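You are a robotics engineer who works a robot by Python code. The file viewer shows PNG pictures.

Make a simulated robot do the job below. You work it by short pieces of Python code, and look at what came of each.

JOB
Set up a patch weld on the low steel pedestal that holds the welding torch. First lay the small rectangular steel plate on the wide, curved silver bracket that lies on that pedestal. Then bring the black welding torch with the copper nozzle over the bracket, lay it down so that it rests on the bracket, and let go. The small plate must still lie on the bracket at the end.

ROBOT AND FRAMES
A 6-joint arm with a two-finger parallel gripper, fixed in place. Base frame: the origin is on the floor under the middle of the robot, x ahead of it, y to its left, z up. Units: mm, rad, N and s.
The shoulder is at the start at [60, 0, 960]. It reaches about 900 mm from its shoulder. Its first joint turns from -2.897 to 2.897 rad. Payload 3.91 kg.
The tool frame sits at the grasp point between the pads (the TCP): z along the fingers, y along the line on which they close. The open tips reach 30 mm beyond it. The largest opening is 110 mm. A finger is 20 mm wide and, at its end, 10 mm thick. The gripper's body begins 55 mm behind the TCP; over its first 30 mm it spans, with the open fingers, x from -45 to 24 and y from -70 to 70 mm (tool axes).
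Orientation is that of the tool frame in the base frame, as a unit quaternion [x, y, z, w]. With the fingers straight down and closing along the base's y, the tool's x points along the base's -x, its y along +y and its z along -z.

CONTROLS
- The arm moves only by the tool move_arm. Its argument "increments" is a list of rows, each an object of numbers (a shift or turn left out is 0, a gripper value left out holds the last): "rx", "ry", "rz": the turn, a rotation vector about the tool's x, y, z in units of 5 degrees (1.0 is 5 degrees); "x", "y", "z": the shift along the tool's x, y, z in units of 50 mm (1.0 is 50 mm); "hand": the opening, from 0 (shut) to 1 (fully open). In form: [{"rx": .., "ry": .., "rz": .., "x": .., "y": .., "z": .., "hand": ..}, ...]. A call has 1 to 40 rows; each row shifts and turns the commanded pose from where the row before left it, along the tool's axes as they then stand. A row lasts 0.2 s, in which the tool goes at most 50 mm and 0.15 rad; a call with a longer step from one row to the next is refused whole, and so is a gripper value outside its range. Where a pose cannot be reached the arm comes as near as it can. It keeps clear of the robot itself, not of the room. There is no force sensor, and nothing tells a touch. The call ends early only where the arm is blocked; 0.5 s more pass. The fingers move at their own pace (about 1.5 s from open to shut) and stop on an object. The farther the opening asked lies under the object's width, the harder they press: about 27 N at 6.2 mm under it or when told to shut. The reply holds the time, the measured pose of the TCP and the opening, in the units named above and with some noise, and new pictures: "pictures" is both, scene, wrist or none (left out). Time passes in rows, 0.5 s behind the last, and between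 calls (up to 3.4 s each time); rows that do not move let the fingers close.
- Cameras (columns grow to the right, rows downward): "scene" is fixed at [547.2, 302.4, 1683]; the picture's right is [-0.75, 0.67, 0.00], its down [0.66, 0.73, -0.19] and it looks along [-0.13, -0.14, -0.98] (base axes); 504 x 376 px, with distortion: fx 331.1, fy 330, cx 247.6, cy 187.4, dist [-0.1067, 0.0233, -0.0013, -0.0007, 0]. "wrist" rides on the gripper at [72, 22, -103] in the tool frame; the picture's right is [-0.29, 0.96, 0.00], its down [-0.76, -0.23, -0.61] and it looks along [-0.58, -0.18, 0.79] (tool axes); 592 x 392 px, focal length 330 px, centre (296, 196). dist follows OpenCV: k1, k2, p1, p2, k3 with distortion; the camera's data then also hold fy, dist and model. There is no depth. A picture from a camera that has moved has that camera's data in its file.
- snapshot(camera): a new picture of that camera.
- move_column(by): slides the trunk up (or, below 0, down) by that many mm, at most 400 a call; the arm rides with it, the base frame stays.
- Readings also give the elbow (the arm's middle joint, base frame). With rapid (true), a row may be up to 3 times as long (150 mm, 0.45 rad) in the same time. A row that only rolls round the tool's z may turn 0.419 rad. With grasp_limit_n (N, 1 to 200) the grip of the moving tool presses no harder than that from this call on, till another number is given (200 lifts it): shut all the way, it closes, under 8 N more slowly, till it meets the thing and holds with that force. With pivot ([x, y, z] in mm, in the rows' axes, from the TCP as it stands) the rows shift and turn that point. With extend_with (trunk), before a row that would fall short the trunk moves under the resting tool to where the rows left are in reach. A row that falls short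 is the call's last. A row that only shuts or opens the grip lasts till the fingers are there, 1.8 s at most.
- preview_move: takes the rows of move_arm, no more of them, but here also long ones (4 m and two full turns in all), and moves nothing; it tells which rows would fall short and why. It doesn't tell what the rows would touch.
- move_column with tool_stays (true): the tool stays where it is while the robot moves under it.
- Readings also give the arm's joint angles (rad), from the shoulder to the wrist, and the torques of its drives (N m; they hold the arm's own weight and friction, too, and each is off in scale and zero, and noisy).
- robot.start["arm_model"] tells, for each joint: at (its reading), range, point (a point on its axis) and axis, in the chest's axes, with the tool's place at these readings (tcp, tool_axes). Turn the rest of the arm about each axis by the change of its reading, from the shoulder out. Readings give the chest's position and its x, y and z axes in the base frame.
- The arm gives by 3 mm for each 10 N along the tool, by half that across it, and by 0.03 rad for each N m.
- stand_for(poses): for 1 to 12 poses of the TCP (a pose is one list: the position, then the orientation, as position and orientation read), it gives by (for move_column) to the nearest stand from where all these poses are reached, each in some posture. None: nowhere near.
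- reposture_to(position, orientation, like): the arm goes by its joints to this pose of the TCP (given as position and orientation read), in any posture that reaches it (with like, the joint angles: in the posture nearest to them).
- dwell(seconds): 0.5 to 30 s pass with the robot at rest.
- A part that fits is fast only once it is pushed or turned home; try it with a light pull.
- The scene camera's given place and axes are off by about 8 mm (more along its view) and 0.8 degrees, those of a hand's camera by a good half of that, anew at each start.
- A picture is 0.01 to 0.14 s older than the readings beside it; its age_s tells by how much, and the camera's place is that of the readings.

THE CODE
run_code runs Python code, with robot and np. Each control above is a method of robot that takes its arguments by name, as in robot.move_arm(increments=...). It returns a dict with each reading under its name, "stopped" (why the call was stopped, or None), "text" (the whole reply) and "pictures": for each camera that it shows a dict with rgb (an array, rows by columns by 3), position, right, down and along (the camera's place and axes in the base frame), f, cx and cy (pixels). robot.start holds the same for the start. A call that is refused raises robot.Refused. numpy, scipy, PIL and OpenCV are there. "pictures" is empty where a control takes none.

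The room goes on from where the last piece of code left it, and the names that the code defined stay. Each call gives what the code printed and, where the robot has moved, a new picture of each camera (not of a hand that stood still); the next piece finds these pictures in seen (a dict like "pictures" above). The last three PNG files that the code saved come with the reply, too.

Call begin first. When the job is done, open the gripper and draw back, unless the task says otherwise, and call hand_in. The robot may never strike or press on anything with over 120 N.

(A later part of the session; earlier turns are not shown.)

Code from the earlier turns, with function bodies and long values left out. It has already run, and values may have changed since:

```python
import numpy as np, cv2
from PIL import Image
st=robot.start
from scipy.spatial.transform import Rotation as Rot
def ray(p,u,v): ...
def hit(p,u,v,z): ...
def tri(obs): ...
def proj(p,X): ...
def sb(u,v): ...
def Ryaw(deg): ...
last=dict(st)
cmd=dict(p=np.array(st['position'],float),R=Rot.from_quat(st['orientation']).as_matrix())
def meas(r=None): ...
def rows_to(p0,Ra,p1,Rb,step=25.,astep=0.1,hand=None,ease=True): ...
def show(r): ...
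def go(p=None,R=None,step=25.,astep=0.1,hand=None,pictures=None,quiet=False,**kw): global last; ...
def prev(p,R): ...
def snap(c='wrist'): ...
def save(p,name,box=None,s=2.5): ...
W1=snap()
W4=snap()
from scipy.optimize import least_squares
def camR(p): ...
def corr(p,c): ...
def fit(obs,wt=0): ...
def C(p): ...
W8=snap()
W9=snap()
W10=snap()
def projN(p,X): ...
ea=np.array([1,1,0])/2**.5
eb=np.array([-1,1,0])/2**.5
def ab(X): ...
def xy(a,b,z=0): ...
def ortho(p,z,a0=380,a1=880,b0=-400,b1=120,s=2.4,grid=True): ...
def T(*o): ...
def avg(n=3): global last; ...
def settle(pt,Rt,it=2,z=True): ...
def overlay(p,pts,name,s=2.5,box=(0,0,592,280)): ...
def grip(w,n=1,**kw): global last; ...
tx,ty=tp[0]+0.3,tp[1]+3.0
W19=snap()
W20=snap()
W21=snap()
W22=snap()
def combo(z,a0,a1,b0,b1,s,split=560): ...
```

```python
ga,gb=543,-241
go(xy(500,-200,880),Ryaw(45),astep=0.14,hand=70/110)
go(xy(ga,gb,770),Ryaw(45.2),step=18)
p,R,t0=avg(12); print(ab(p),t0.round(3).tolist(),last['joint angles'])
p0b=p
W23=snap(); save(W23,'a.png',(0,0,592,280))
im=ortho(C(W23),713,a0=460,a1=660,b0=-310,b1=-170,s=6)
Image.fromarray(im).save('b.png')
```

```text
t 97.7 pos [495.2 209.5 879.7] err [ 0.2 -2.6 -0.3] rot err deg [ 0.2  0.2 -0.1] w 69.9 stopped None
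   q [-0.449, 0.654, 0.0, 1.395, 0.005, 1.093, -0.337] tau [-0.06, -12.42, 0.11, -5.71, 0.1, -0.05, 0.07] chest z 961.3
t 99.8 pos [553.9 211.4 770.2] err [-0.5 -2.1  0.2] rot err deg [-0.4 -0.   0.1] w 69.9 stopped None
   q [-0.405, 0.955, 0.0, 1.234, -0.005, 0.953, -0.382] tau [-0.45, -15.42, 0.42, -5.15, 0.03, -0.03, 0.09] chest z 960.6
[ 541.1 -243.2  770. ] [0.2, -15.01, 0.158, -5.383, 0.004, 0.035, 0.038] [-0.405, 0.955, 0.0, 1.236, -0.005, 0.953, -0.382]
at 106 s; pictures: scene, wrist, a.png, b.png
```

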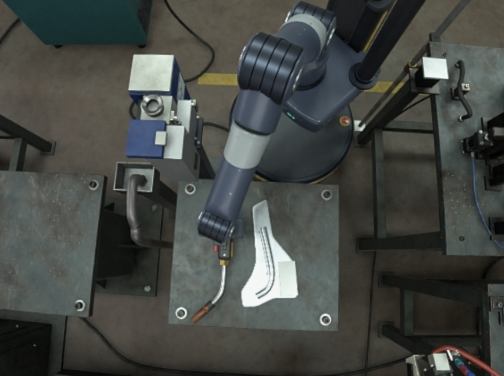

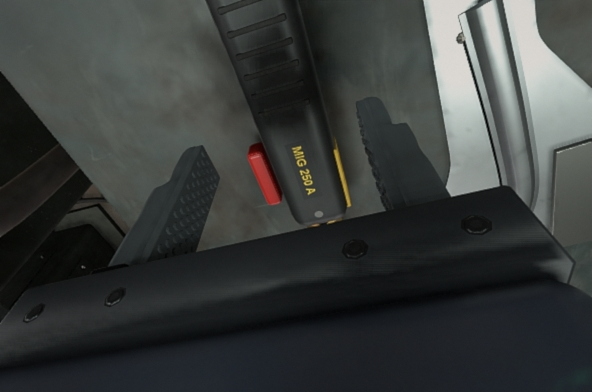

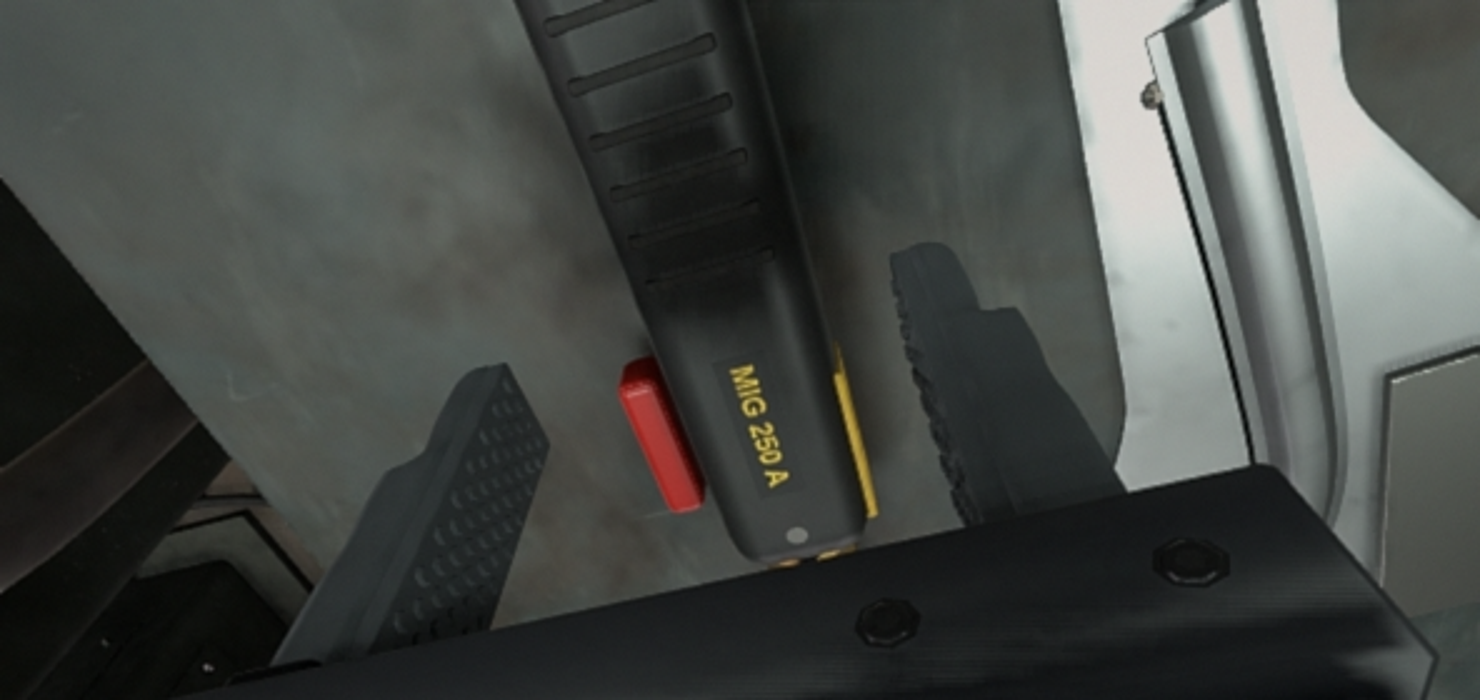

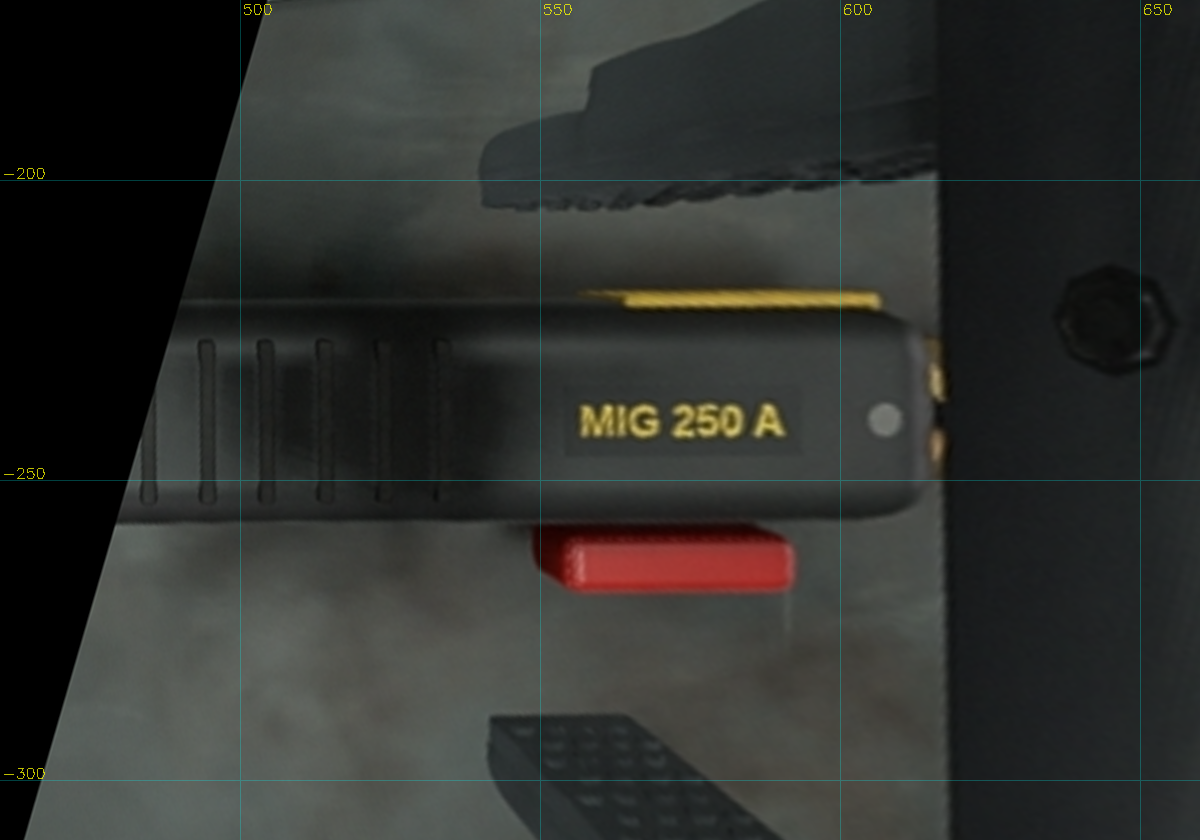

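```python
go(xy(542.5,-238.5,740),step=10)
go(xy(542.5,-238.5,716),step=6)
p,R,t=avg(2); print(ab(p),t)
W24=snap(); save(W24,'a.png',(0,0,592,280))
Image.fromarray(ortho(C(W24),703,a0=460,a1=660,b0=-310,b1=-170,s=6)).save('b.png')
```

```text
t 107.4 pos [552.3 213.2 740.1] err [ 0.  -1.8  0.1] rot err deg [-0.4 -0.   0.1] w 69.9 stopped None
   q [-0.41, 1.007, 0.0, 1.239, -0.005, 0.895, -0.377] tau [0.46, -14.85, 0.21, -5.15, 0.04, -0.05, 0.05] chest z 960.6
t 108.9 pos [553.8 213.2 716.2] err [ 1.5 -1.8  0.2] rot err deg [-0.4 -0.   0.1] w 69.9 stopped None
   q [-0.408, 1.056, 0.0, 1.232, -0.005, 0.853, -0.379] tau [0.28, -15.14, 0.0, -5.06, 0.03, -0.05, 0.01] chest z 960.6
[ 542.2 -240.8  716.3] [  0.3 -15.5   0.2  -4.9   0.    0.    0.1]
at 110 s; pictures: scene, wrist, a.png, b.png
```

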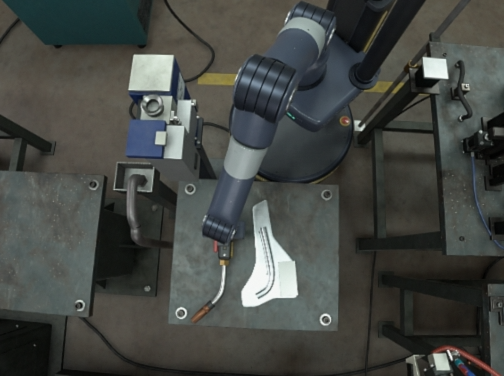

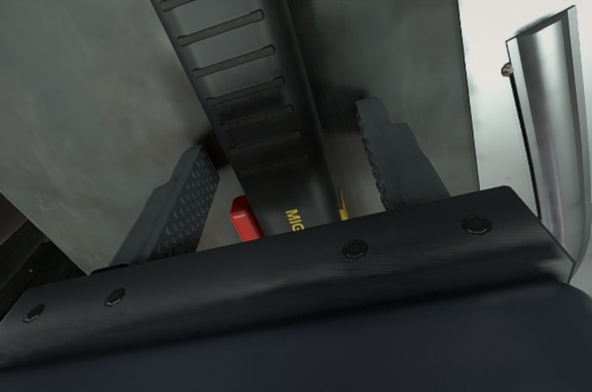

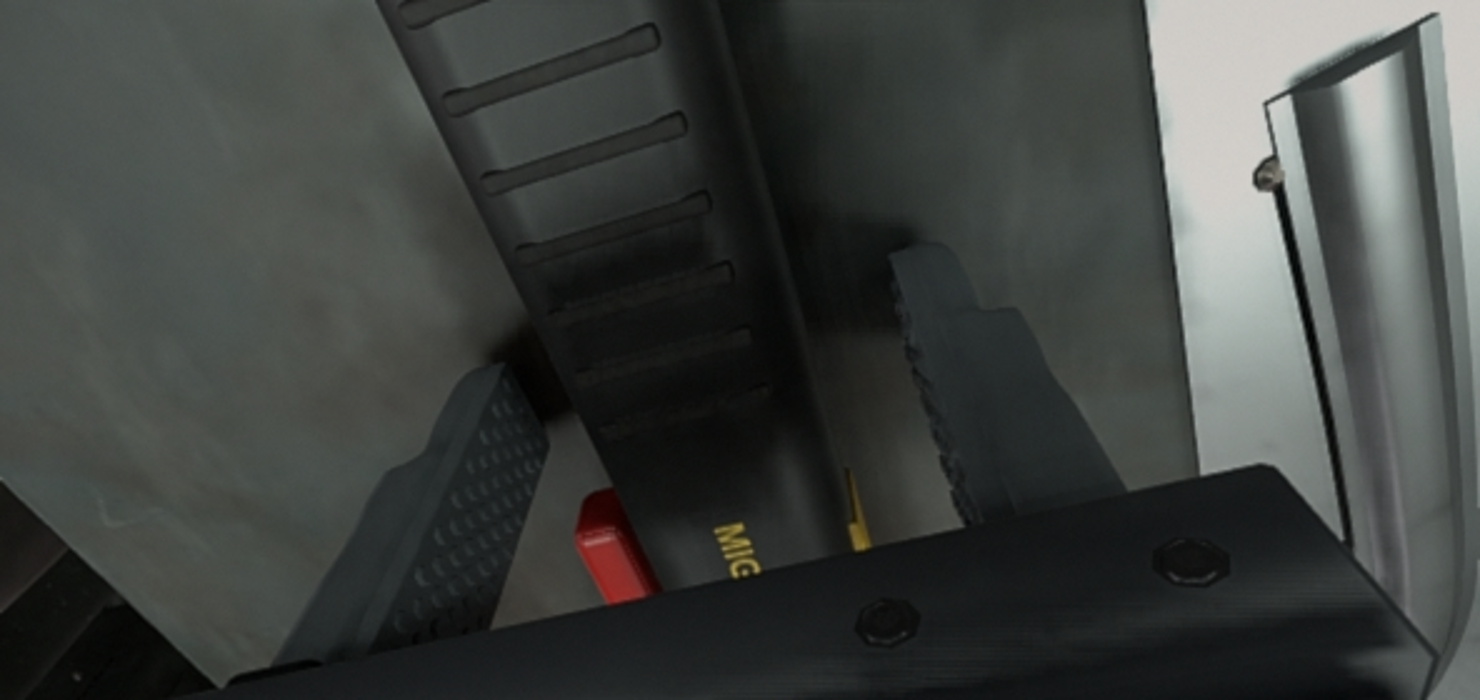

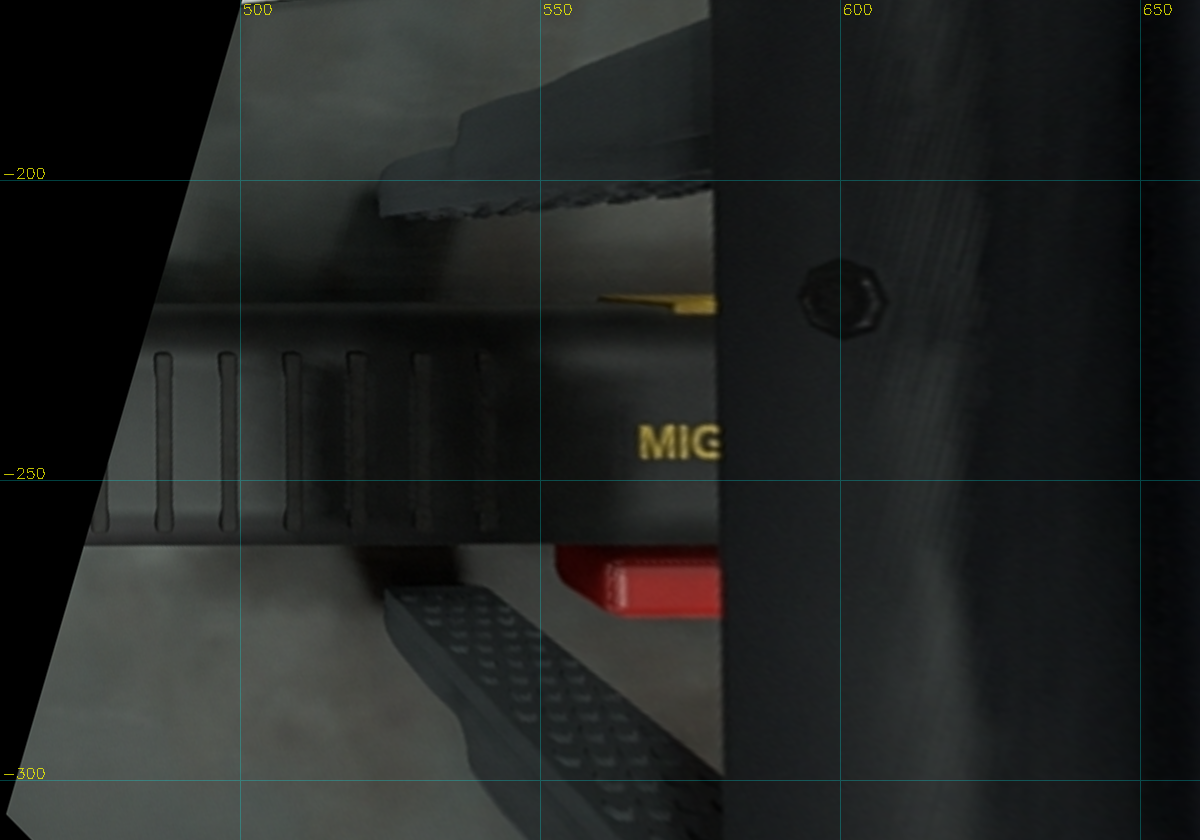

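```python
grip(44); grip(0,3)
pT,RT,t=avg(3); print(ab(pT),t)
W25=snap(); save(W25,'a.png',(0,0,592,280))
go(xy(542.5,-238.5,728),step=3)
p,R,t=avg(3); print(ab(p),t.round(2).tolist())
W26=snap(); save(W26,'b.png',(0,0,592,280))
S2=snap('scene'); save(S2,'c.png',(150,140,360,350),5)
```

```text
t 110.6 pos [553.8 213.1 716.4] err [ 1.5 -1.9  0.4] rot err deg [-0.4 -0.   0.1] w 43.8 stopped None
   q [-0.408, 1.056, 0.0, 1.23, -0.005, 0.855, -0.377] tau [0.14, -15.55, 0.23, -4.82, 0.0, 0.02, 0.03] chest z 960.6
t 111.8 pos [553.9 212.9 716.5] err [ 1.6 -2.1  0.5] rot err deg [-0.1 -0.1  0.1] w 40.0 stopped None
   q [-0.407, 1.056, 0.0, 1.232, 0.0, 0.852, -0.38] tau [1.06, -14.17, 0.18, -3.28, -0.4, 0.52, 0.07] chest z 960.7
[ 542.1 -241.1  716.5] [  1.3 -14.    0.2  -3.4  -0.5   0.6   0.1]
t 114.9 pos [553.  212.3 727.7] err [ 0.7 -2.7 -0.3] rot err deg [-0.2  0.2 -0. ] w 40.0 stopped None
   q [-0.408, 1.033, 0.0, 1.236, 0.0, 0.876, -0.38] tau [-0.19, -17.63, 0.25, -6.68, -0.06, 0.03, 0.06] chest z 960.6
[ 541.1 -240.9  727.5] [0.3, -18.0, 0.17, -6.55, -0.03, -0.04, 0.04]
at 116 s; pictures: scene, wrist, a.png, b.png, c.png
```

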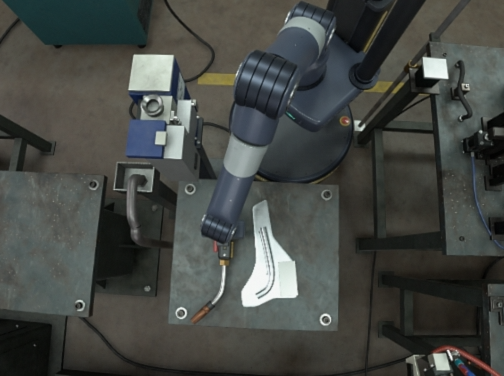

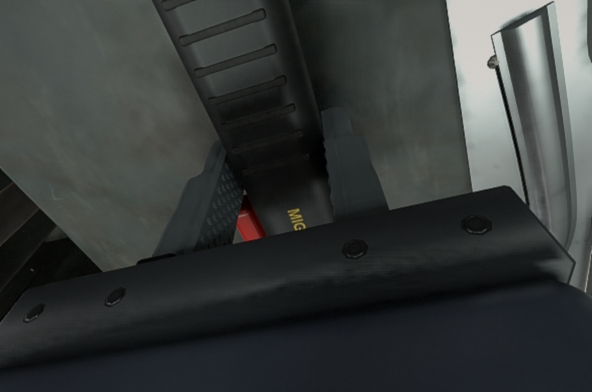

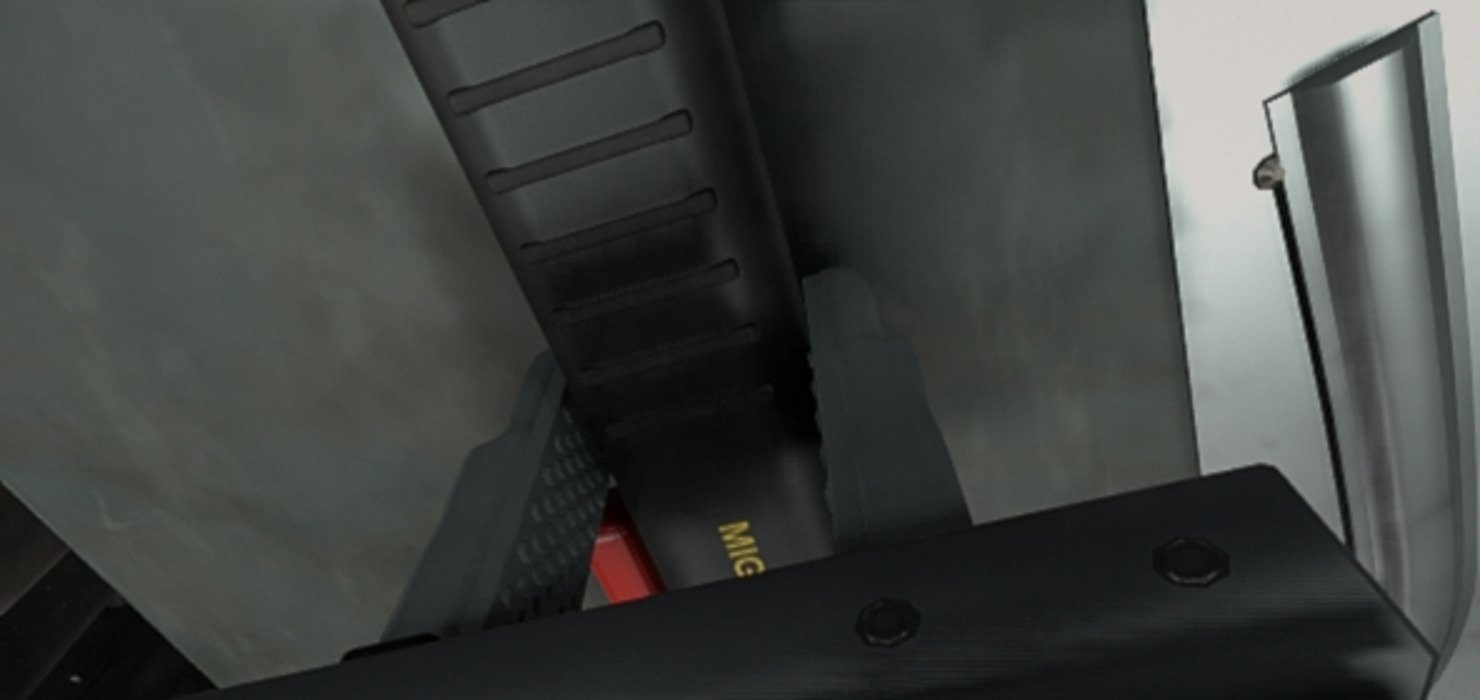

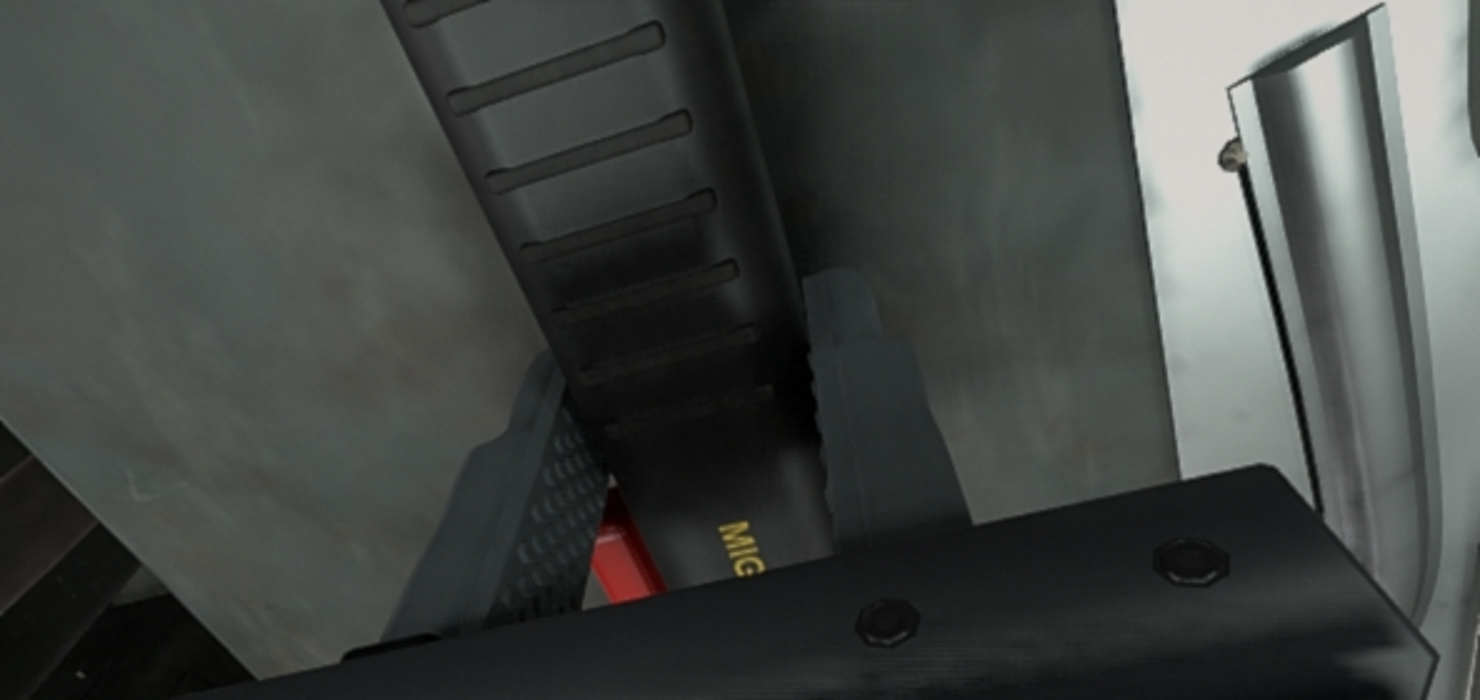

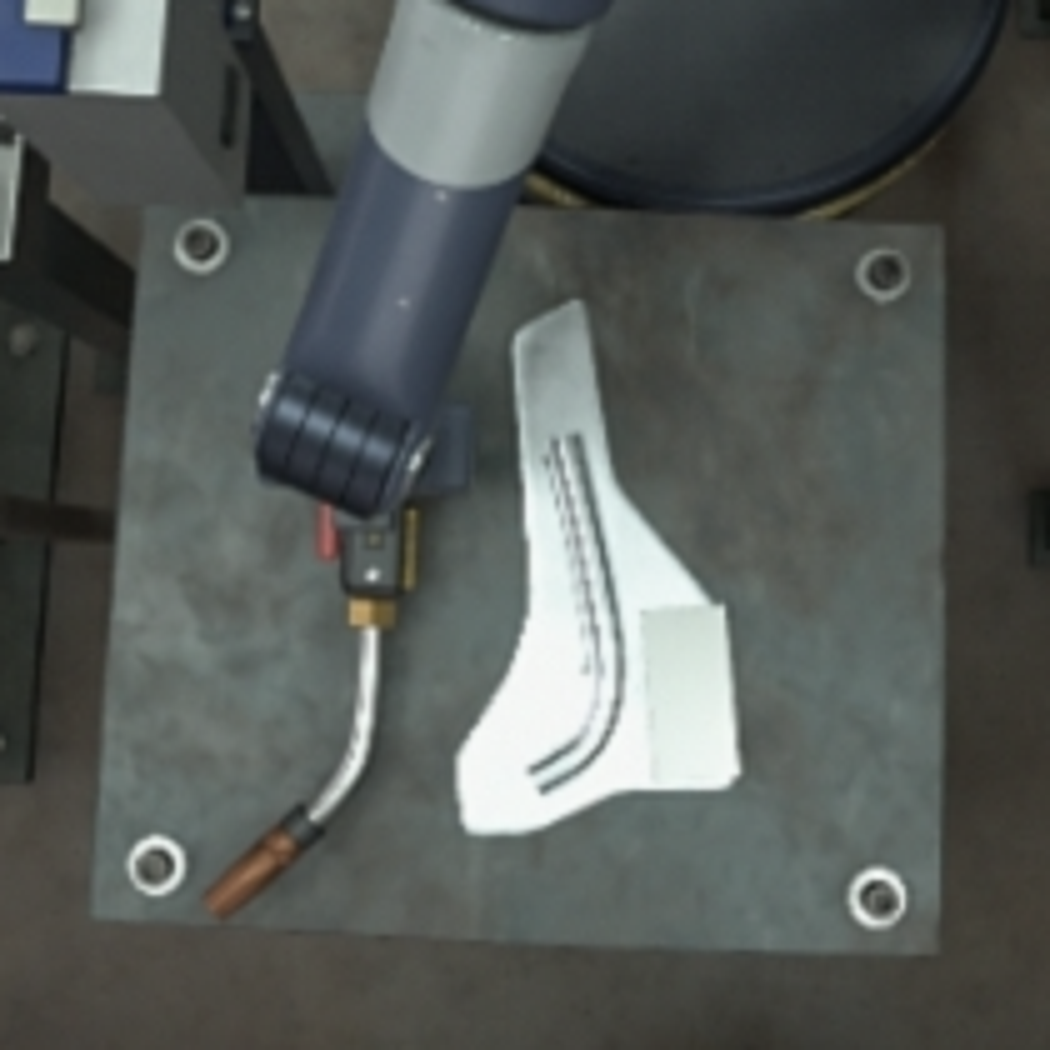

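```python
go(xy(543,-240,770),step=8)
p,R,t1=avg(14); print(ab(p),t1.round(3).tolist(),(t1-t0).round(3).tolist(),last['joint angles'])
am=st['arm_model']
def fk(q,chest):
    pts=[np.array(x,float) for x in am['point']]; axs=[np.array(x,float) for x in am['axis']]; tcp=np.array(am['tcp'],float)
    for i in range(7):
        if np.linalg.norm(axs[i])<.5: continue
        Rr=Rot.from_rotvec(axs[i]*(q[i]-am['at'][i])).as_matrix()
        for j in range(i+1,7): pts[j]=pts[i]+Rr@(pts[j]-pts[i]); axs[j]=Rr@axs[j]
        tcp=pts[i]+Rr@(tcp-pts[i])
    c=np.array(chest); return [x+c for x in pts],axs,tcp+c
pts,axs,tcp=fk(last['joint angles'],last['chest position']); print(tcp,p)
def res(x):
    Cm=tcp+x[1]*ea+x[2]*eb; F=np.array([0,0,-x[0]])
    return np.array([(-(axs[i]@np.cross((Cm-pts[i])/1000,F))-(t1-t0)[i])/w for i,w in [(1,.2),(3,.1),(4,.02),(5,.015)]])
s=least_squares(res,[5,0,0]); print(s.x,s.fun,np.sqrt(np.diag(np.linalg.inv(s.jac.T@s.jac))))
W27=snap(); save(W27,'b.png',(0,0,592,280))
```

```text
t 118.3 pos [552.7 210.9 770.6] err [-1.  -3.4  0.6] rot err deg [-0.1 -0.  -0.2] w 40.0 stopped None
   q [-0.405, 0.953, 0.0, 1.236, 0.0, 0.953, -0.382] tau [0.32, -17.82, 0.38, -6.99, -0.1, -0.05, 0.03] chest z 960.6
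[ 539.9 -241.7  770.3] [0.183, -17.779, 0.184, -7.196, -0.075, 0.009, 0.031] [-0.017, -2.769, 0.026, -1.813, -0.079, -0.026, -0.007] [-0.405, 0.955, 0.0, 1.236, 0.0, 0.953, -0.382]
[554.2 211.9 771. ] [552.7 210.9 770.3]
[  6.   -1.1 -17.1] [-2.4  2.5  0.  -0.2] [0.3 2.8 4. ]
at 125 s; pictures: scene, wrist, b.png
```

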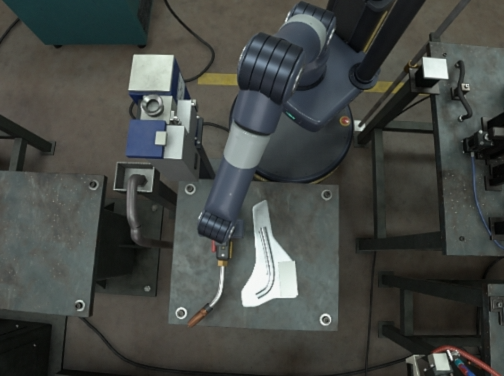

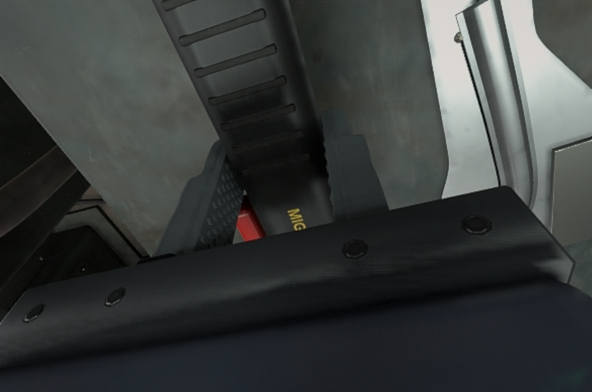

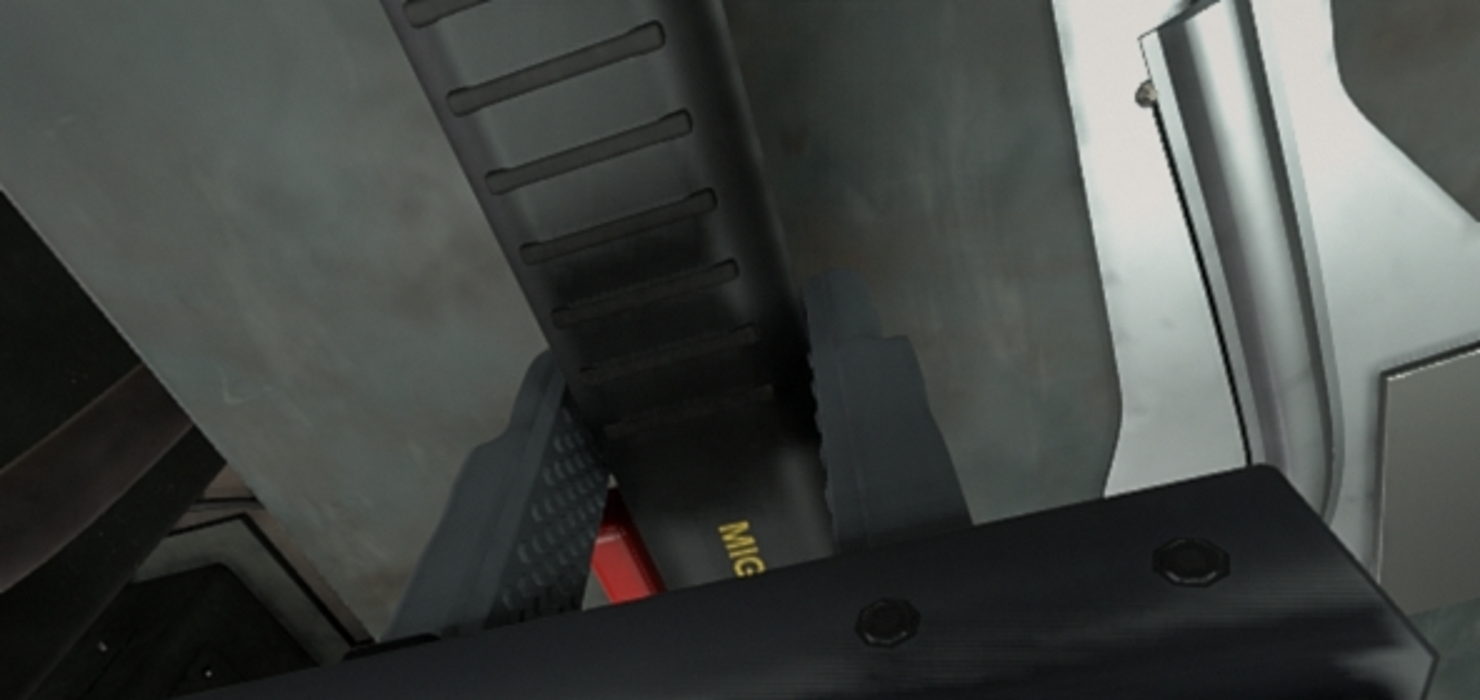

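```python
def z14(u,v): return (180+u/14,150+v/14)
A=hit(C(W9),*z14(298,385),683.3);B=hit(C(W9),*z14(600,668),683.3)
n=np.cross(B-A,[0,0,1]);n/=np.linalg.norm(n)
print(ab(A),ab(B),np.linalg.norm(A-B))
def onplane(p,u,v,A,n):
    o,d=ray(p,u,v); return o+d*((A-o)@n)/(d@n)
for uv in [(345,430),(378,525),(495,630),(565,640)]:
    X=onplane(C(W9),*z14(*uv),A,n); print(round((X-A)@(B-A)/np.linalg.norm(B-A),1),X[2].round(1))
Image.fromarray(ortho(C(W27),683.5,a0=490,a1=690,b0=-180,b1=-50,s=6)).save('a.png')
Image.fromarray(ortho(C(W20),683.5,a0=490,a1=690,b0=-180,b1=-50,s=6)).save('b.png')
save(W25,'c.png',(490,0,592,90),11)
```

```text
[ 520.2 -123.7  683.3] [ 527.7 -145.7  683.3] 23.296382090428075
3.5 683.4
7.3 687.7
16.1 687.4
20.6 683.6
at 125 s; pictures: a.png, b.png, c.png
```

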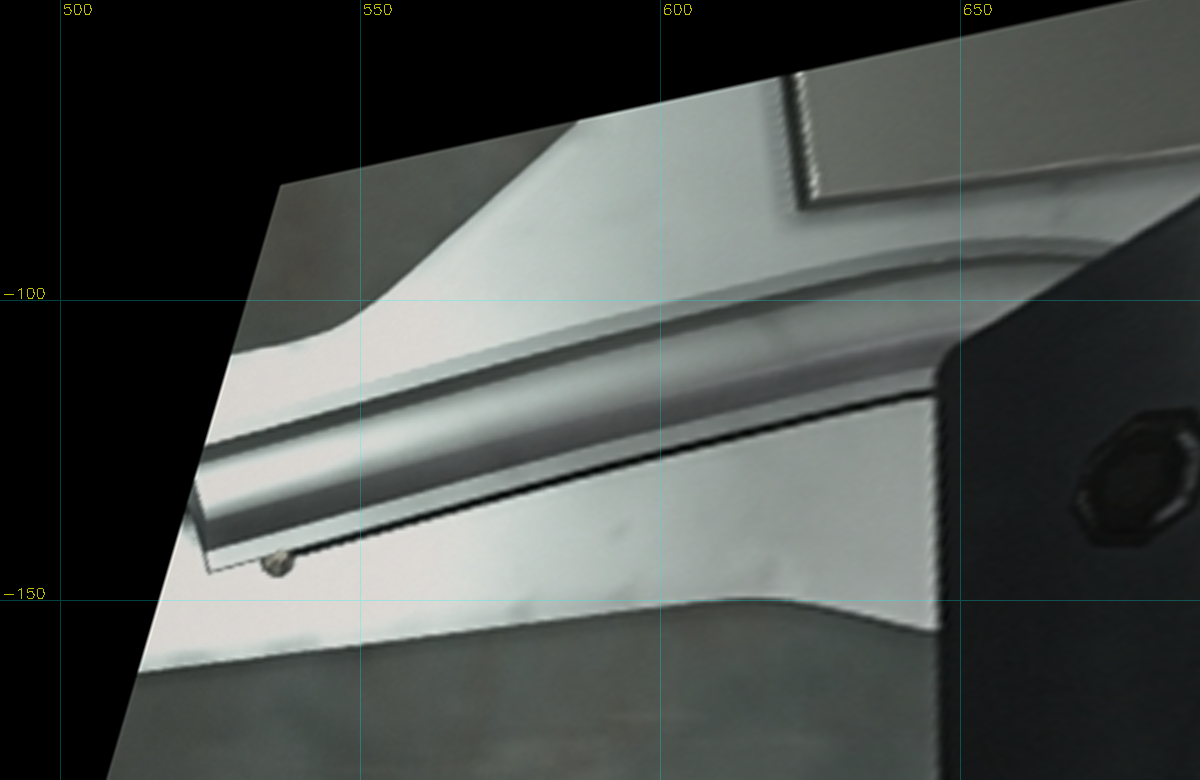

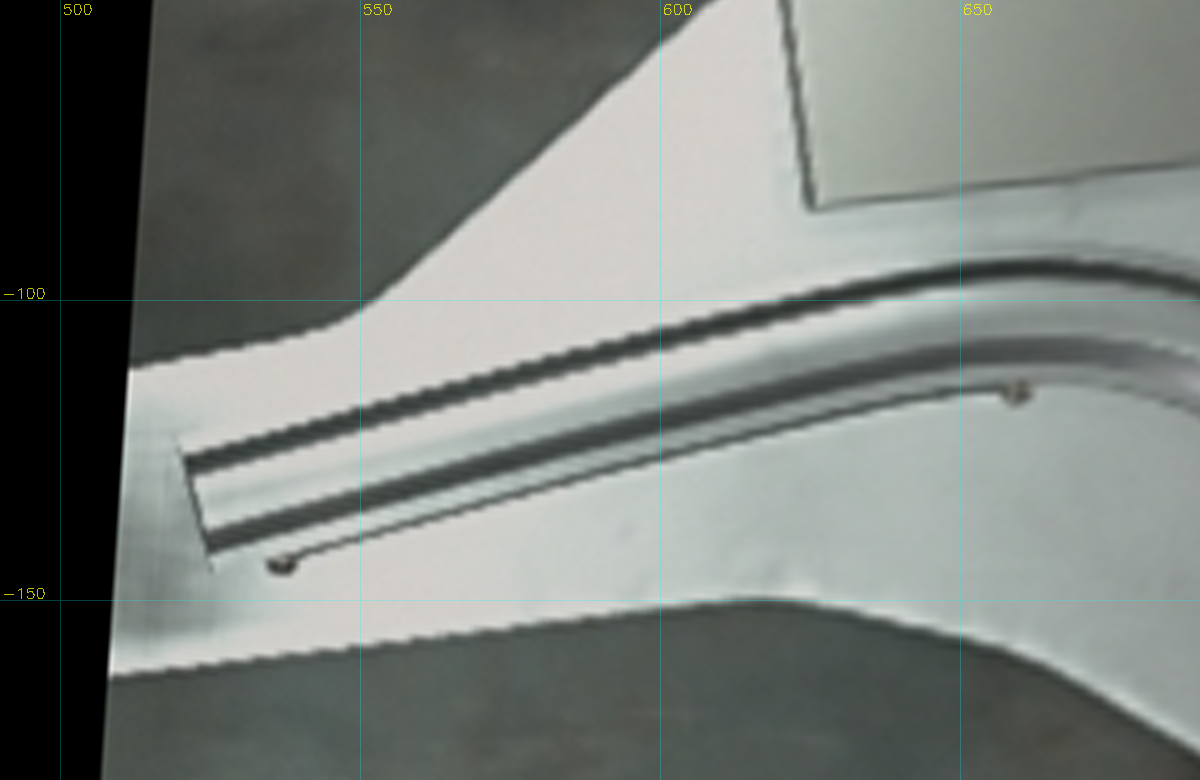

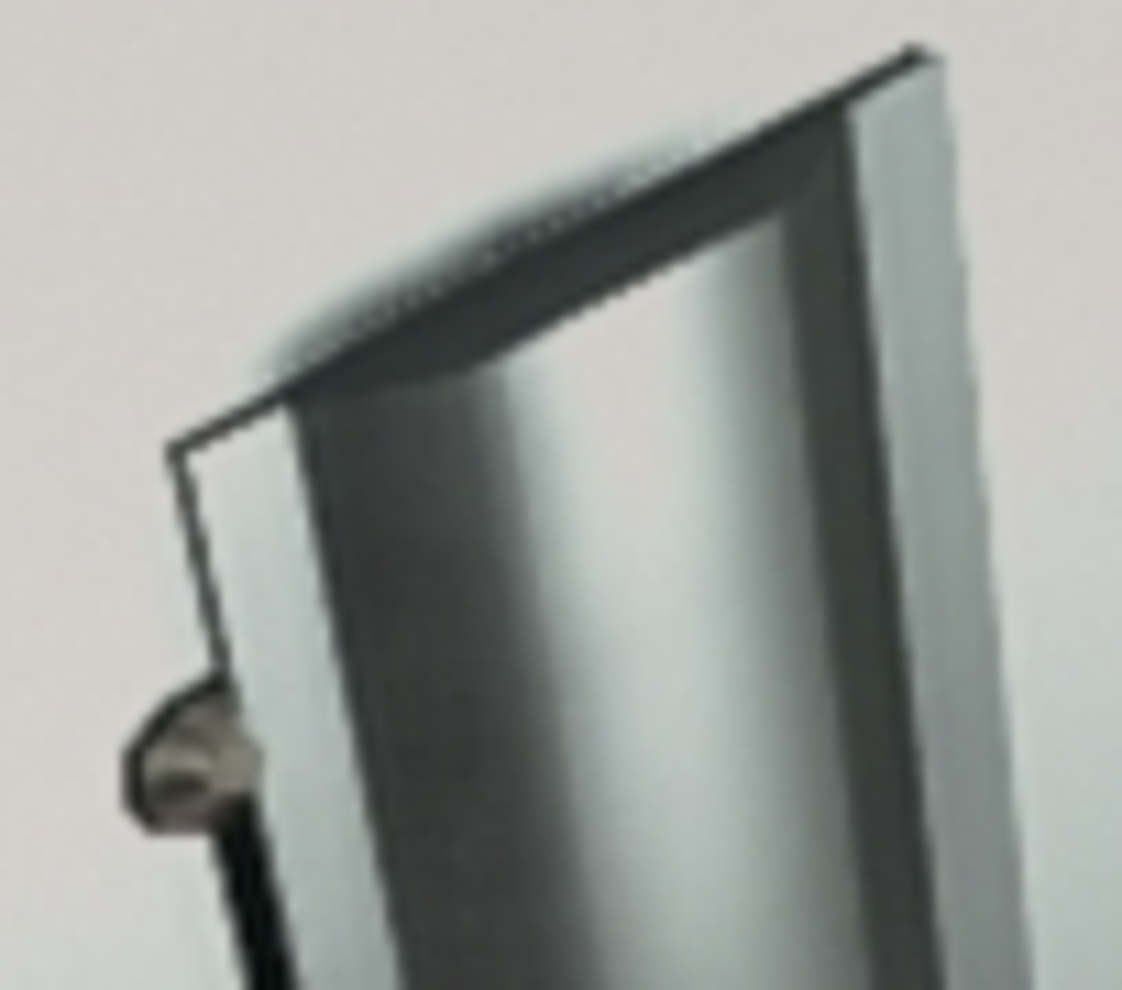

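```python
go(xy(537.5,-121,765),Ryaw(59.4),step=10,astep=0.03)
go(xy(537.5,-121,738),step=6)
p,R,t=avg(4); print(ab(p),t.round(2).tolist())
W28=snap(); save(W28,'a.png',(0,0,592,280))
S3=snap('scene'); save(S3,'c.png',(150,140,360,350),5)
im=ortho(C(W28),683.5,a0=450,a1=650,b0=-190,b1=-50,s=6)
Image.fromarray(im).save('b.png')
```

```text
t 128.5 pos [467.7 292.1 765.2] err [ 2.1 -2.4  0.2] rot err deg [-0.1  0.4 -0.3] w 40.0 stopped None
   q [-0.623, 0.888, 0.0, 1.391, 0.002, 0.864, -0.41] tau [-0.46, -16.86, 0.28, -6.38, 0.11, -0.03, 0.06] chest z 960.6
t 130.5 pos [466.4 291.3 736.3] err [ 0.8 -3.2 -1.7] rot err deg [-0.1  0.4 -0.3] w 40.0 stopped None
   q [-0.623, 0.946, 0.0, 1.388, 0.002, 0.812, -0.408] tau [0.17, -16.72, 0.1, -6.32, -0.05, -0.05, 0.04] chest z 960.6
[ 535.7 -123.9  736.4] [0.17, -17.0, 0.16, -6.18, -0.01, -0.03, 0.04]
at 133 s; pictures: scene, wrist, a.png, c.png, b.png
```

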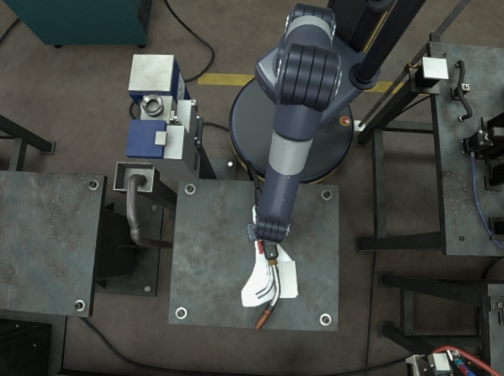

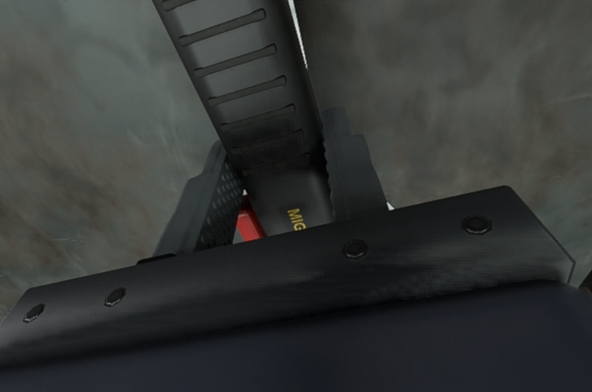

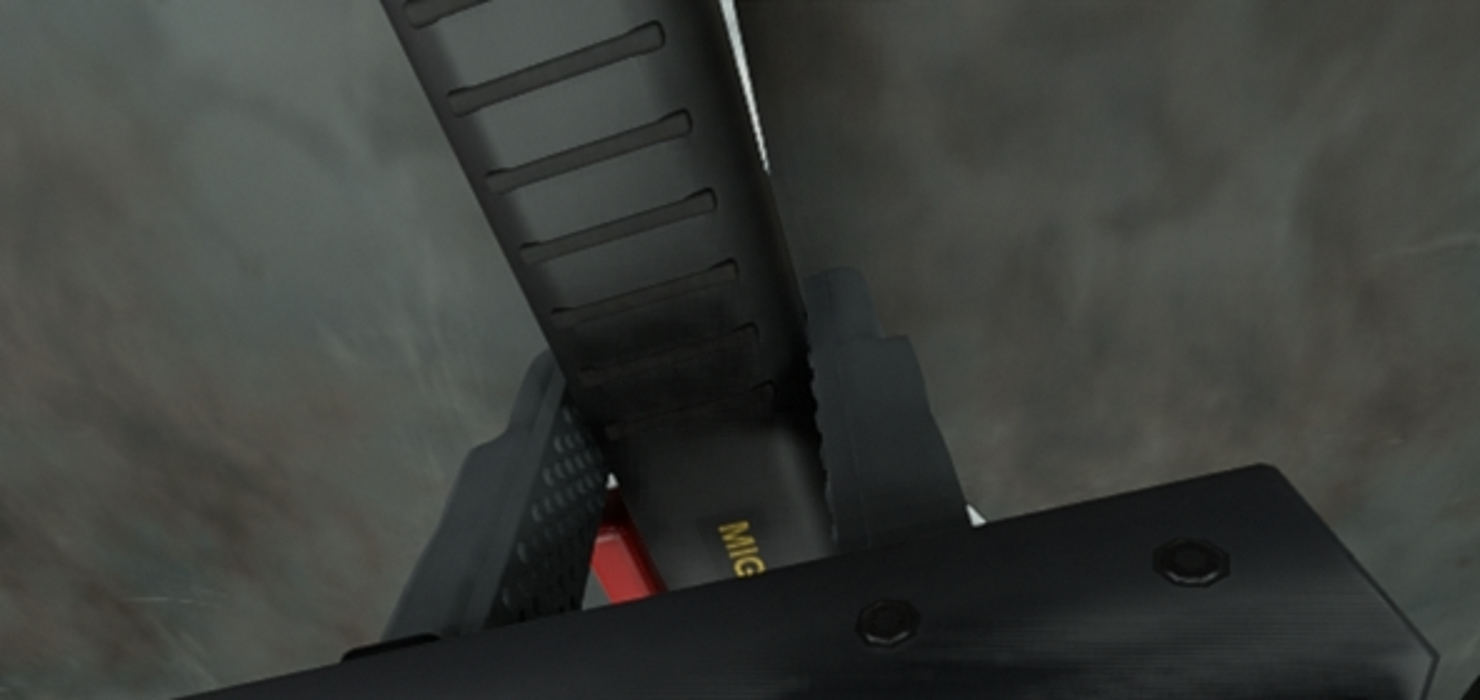

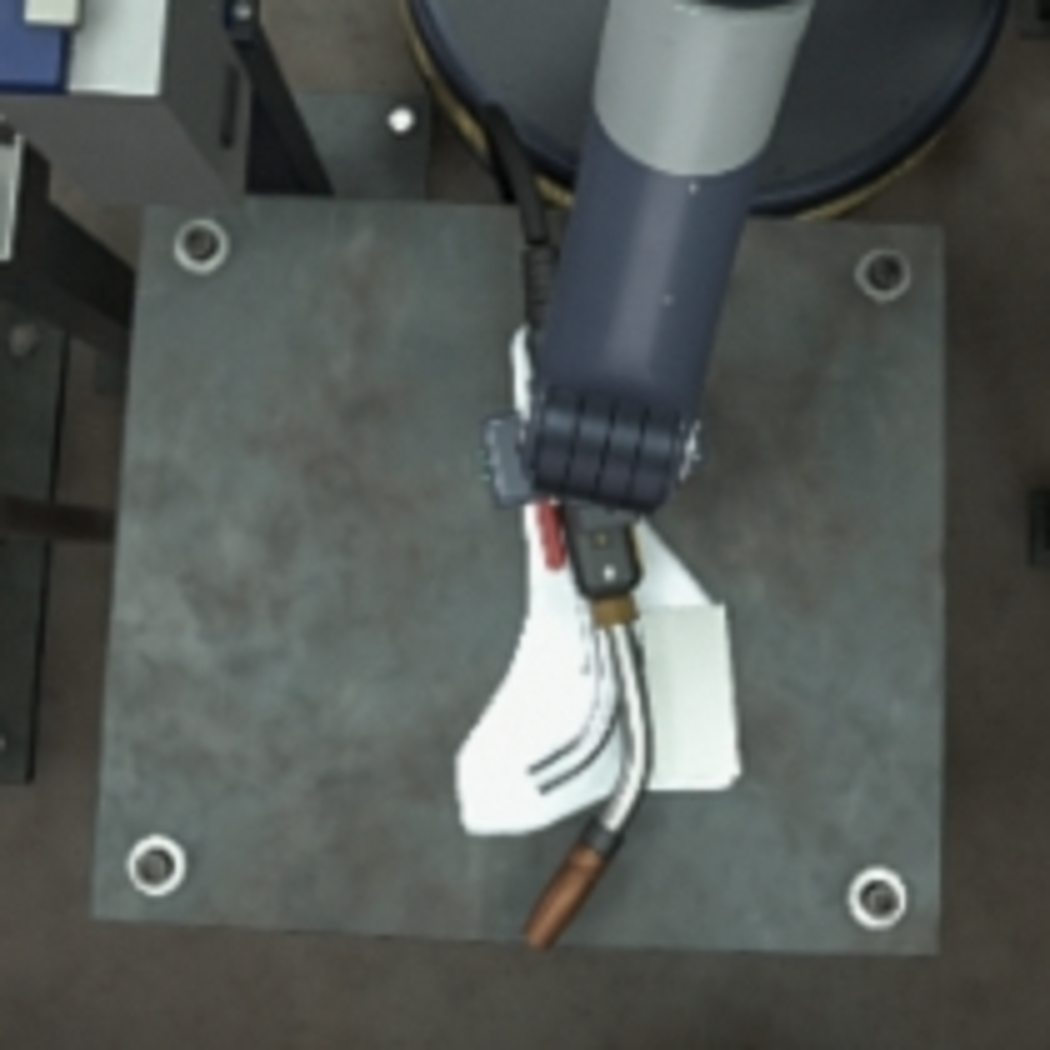

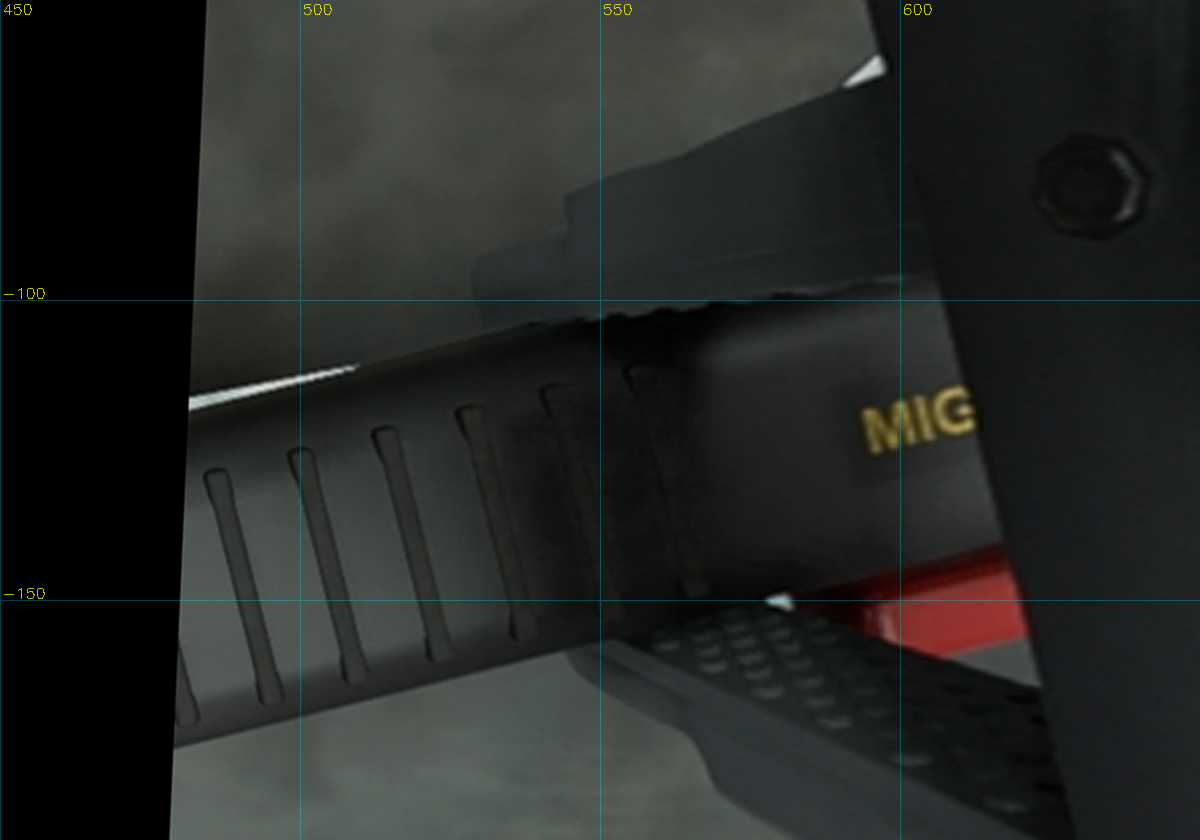

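```python
ca,cb=542.5,-119.5
go(xy(ca,cb,731),step=3,quiet=True)
for z in [728,726,724.5,723,721.5,720,718.5,717]:
    go(xy(ca,cb,z),quiet=True)
    p,R,t=avg(3); print(z,ab(p),round(p[2]-z,1),t.round(2).tolist(),np.degrees(Rot.from_matrix(R@cmd['R'].T).as_rotvec()))
    if t[1]>-14.2: break
W29=snap(); save(W29,'a.png',(0,0,592,280))
```

```text
728 [ 540.9 -120.1  728.7] 0.7 [0.16, -17.08, 0.16, -6.01, 0.02, -0.05, 0.04] [-0.   0.3  0.1]
726 [ 540.7 -120.6  725.7] -0.3 [0.23, -17.06, 0.3, -6.09, 0.0, -0.06, 0.03] [-0.   0.3  0.1]
724.5 [ 541.5 -120.2  724.8] 0.3 [0.27, -16.16, 0.22, -5.3, 0.19, -0.15, 0.0] [0.  0.2 0.1]
723 [ 540.9 -121.2  725.3] 2.3 [0.22, -14.71, 0.17, -4.73, 0.07, -0.01, 0.05] [0.  0.1 0.1]
721.5 [ 541.  -121.6  725.5] 4.0 [-0.22, -13.41, 0.23, -4.51, 0.25, -0.53, -0.01] [0.  0.  0.1]
at 144 s; pictures: scene, wrist, a.png
```

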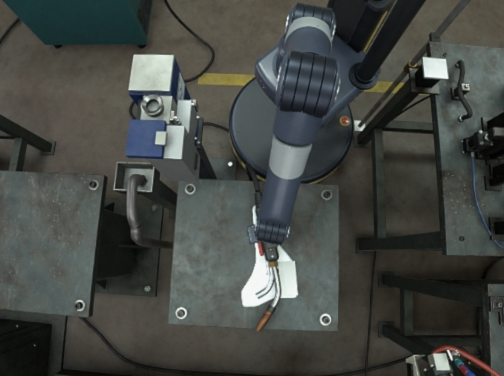

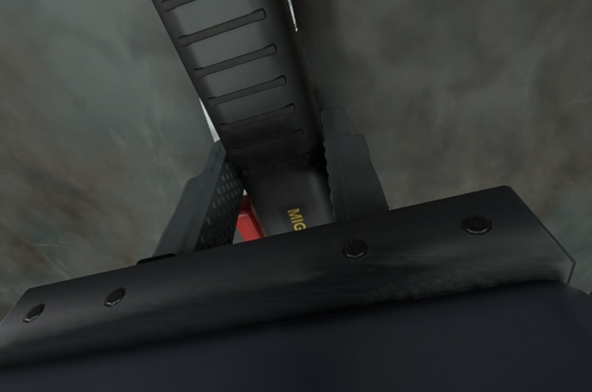

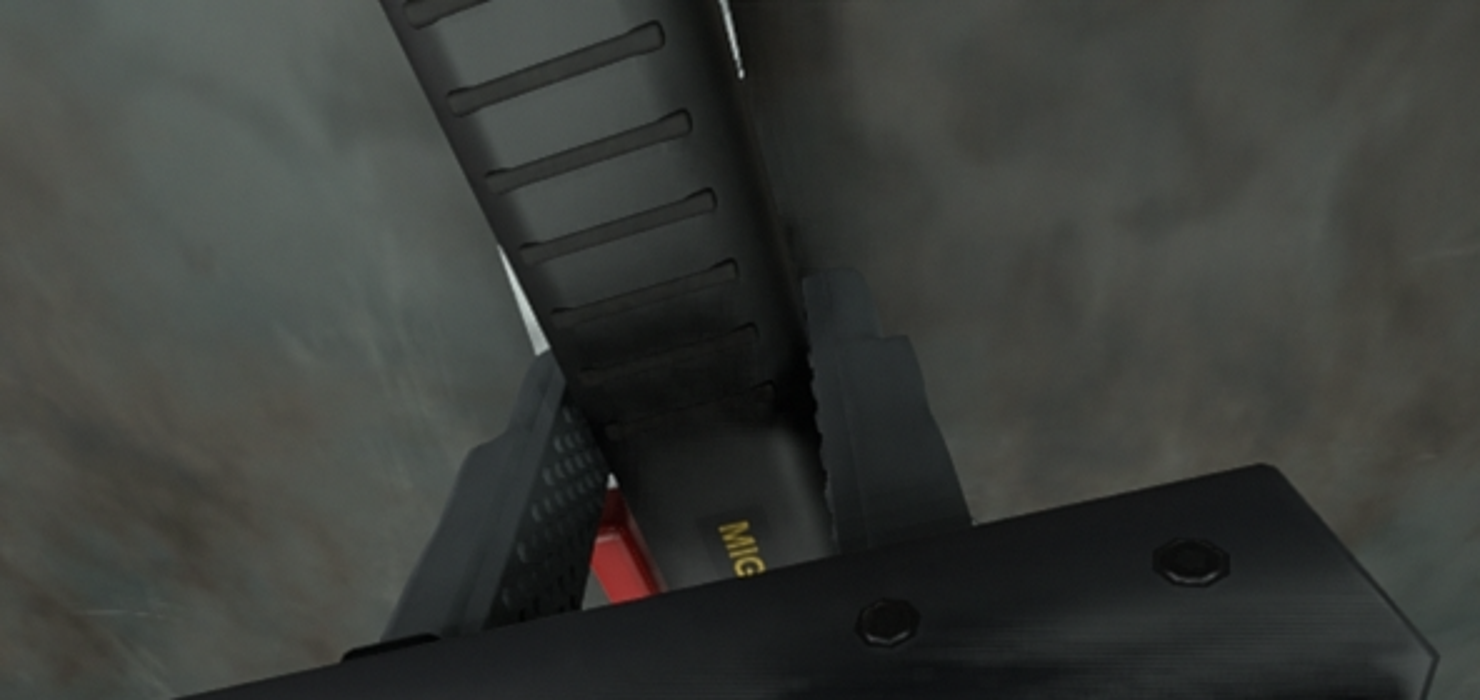

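```python
go(xy(ca,cb,723.8),quiet=True)
grip(44,3)
p,R,t=avg(3); print(ab(p),t.round(2).tolist())
W30=snap(); save(W30,'a.png',(0,0,592,280))
S4=snap('scene'); save(S4,'c.png',(150,140,360,350),5)
```

```text
t 145.2 pos [467.2 297.3 722.9] err [-0.9 -1.8 -0.9] rot err deg [-0.1  0.1  0.1] w 44.0 stopped None
   q [-0.628, 0.983, 0.0, 1.368, 0.002, 0.791, -0.412] tau [0.19, -14.61, 0.19, -4.61, 0.01, 0.03, 0.05] chest z 960.6
[ 540.7 -120.2  722.8] [0.22, -14.6, 0.31, -4.49, 0.02, 0.02, 0.03]
at 147 s; pictures: scene, wrist, a.png, c.png
```

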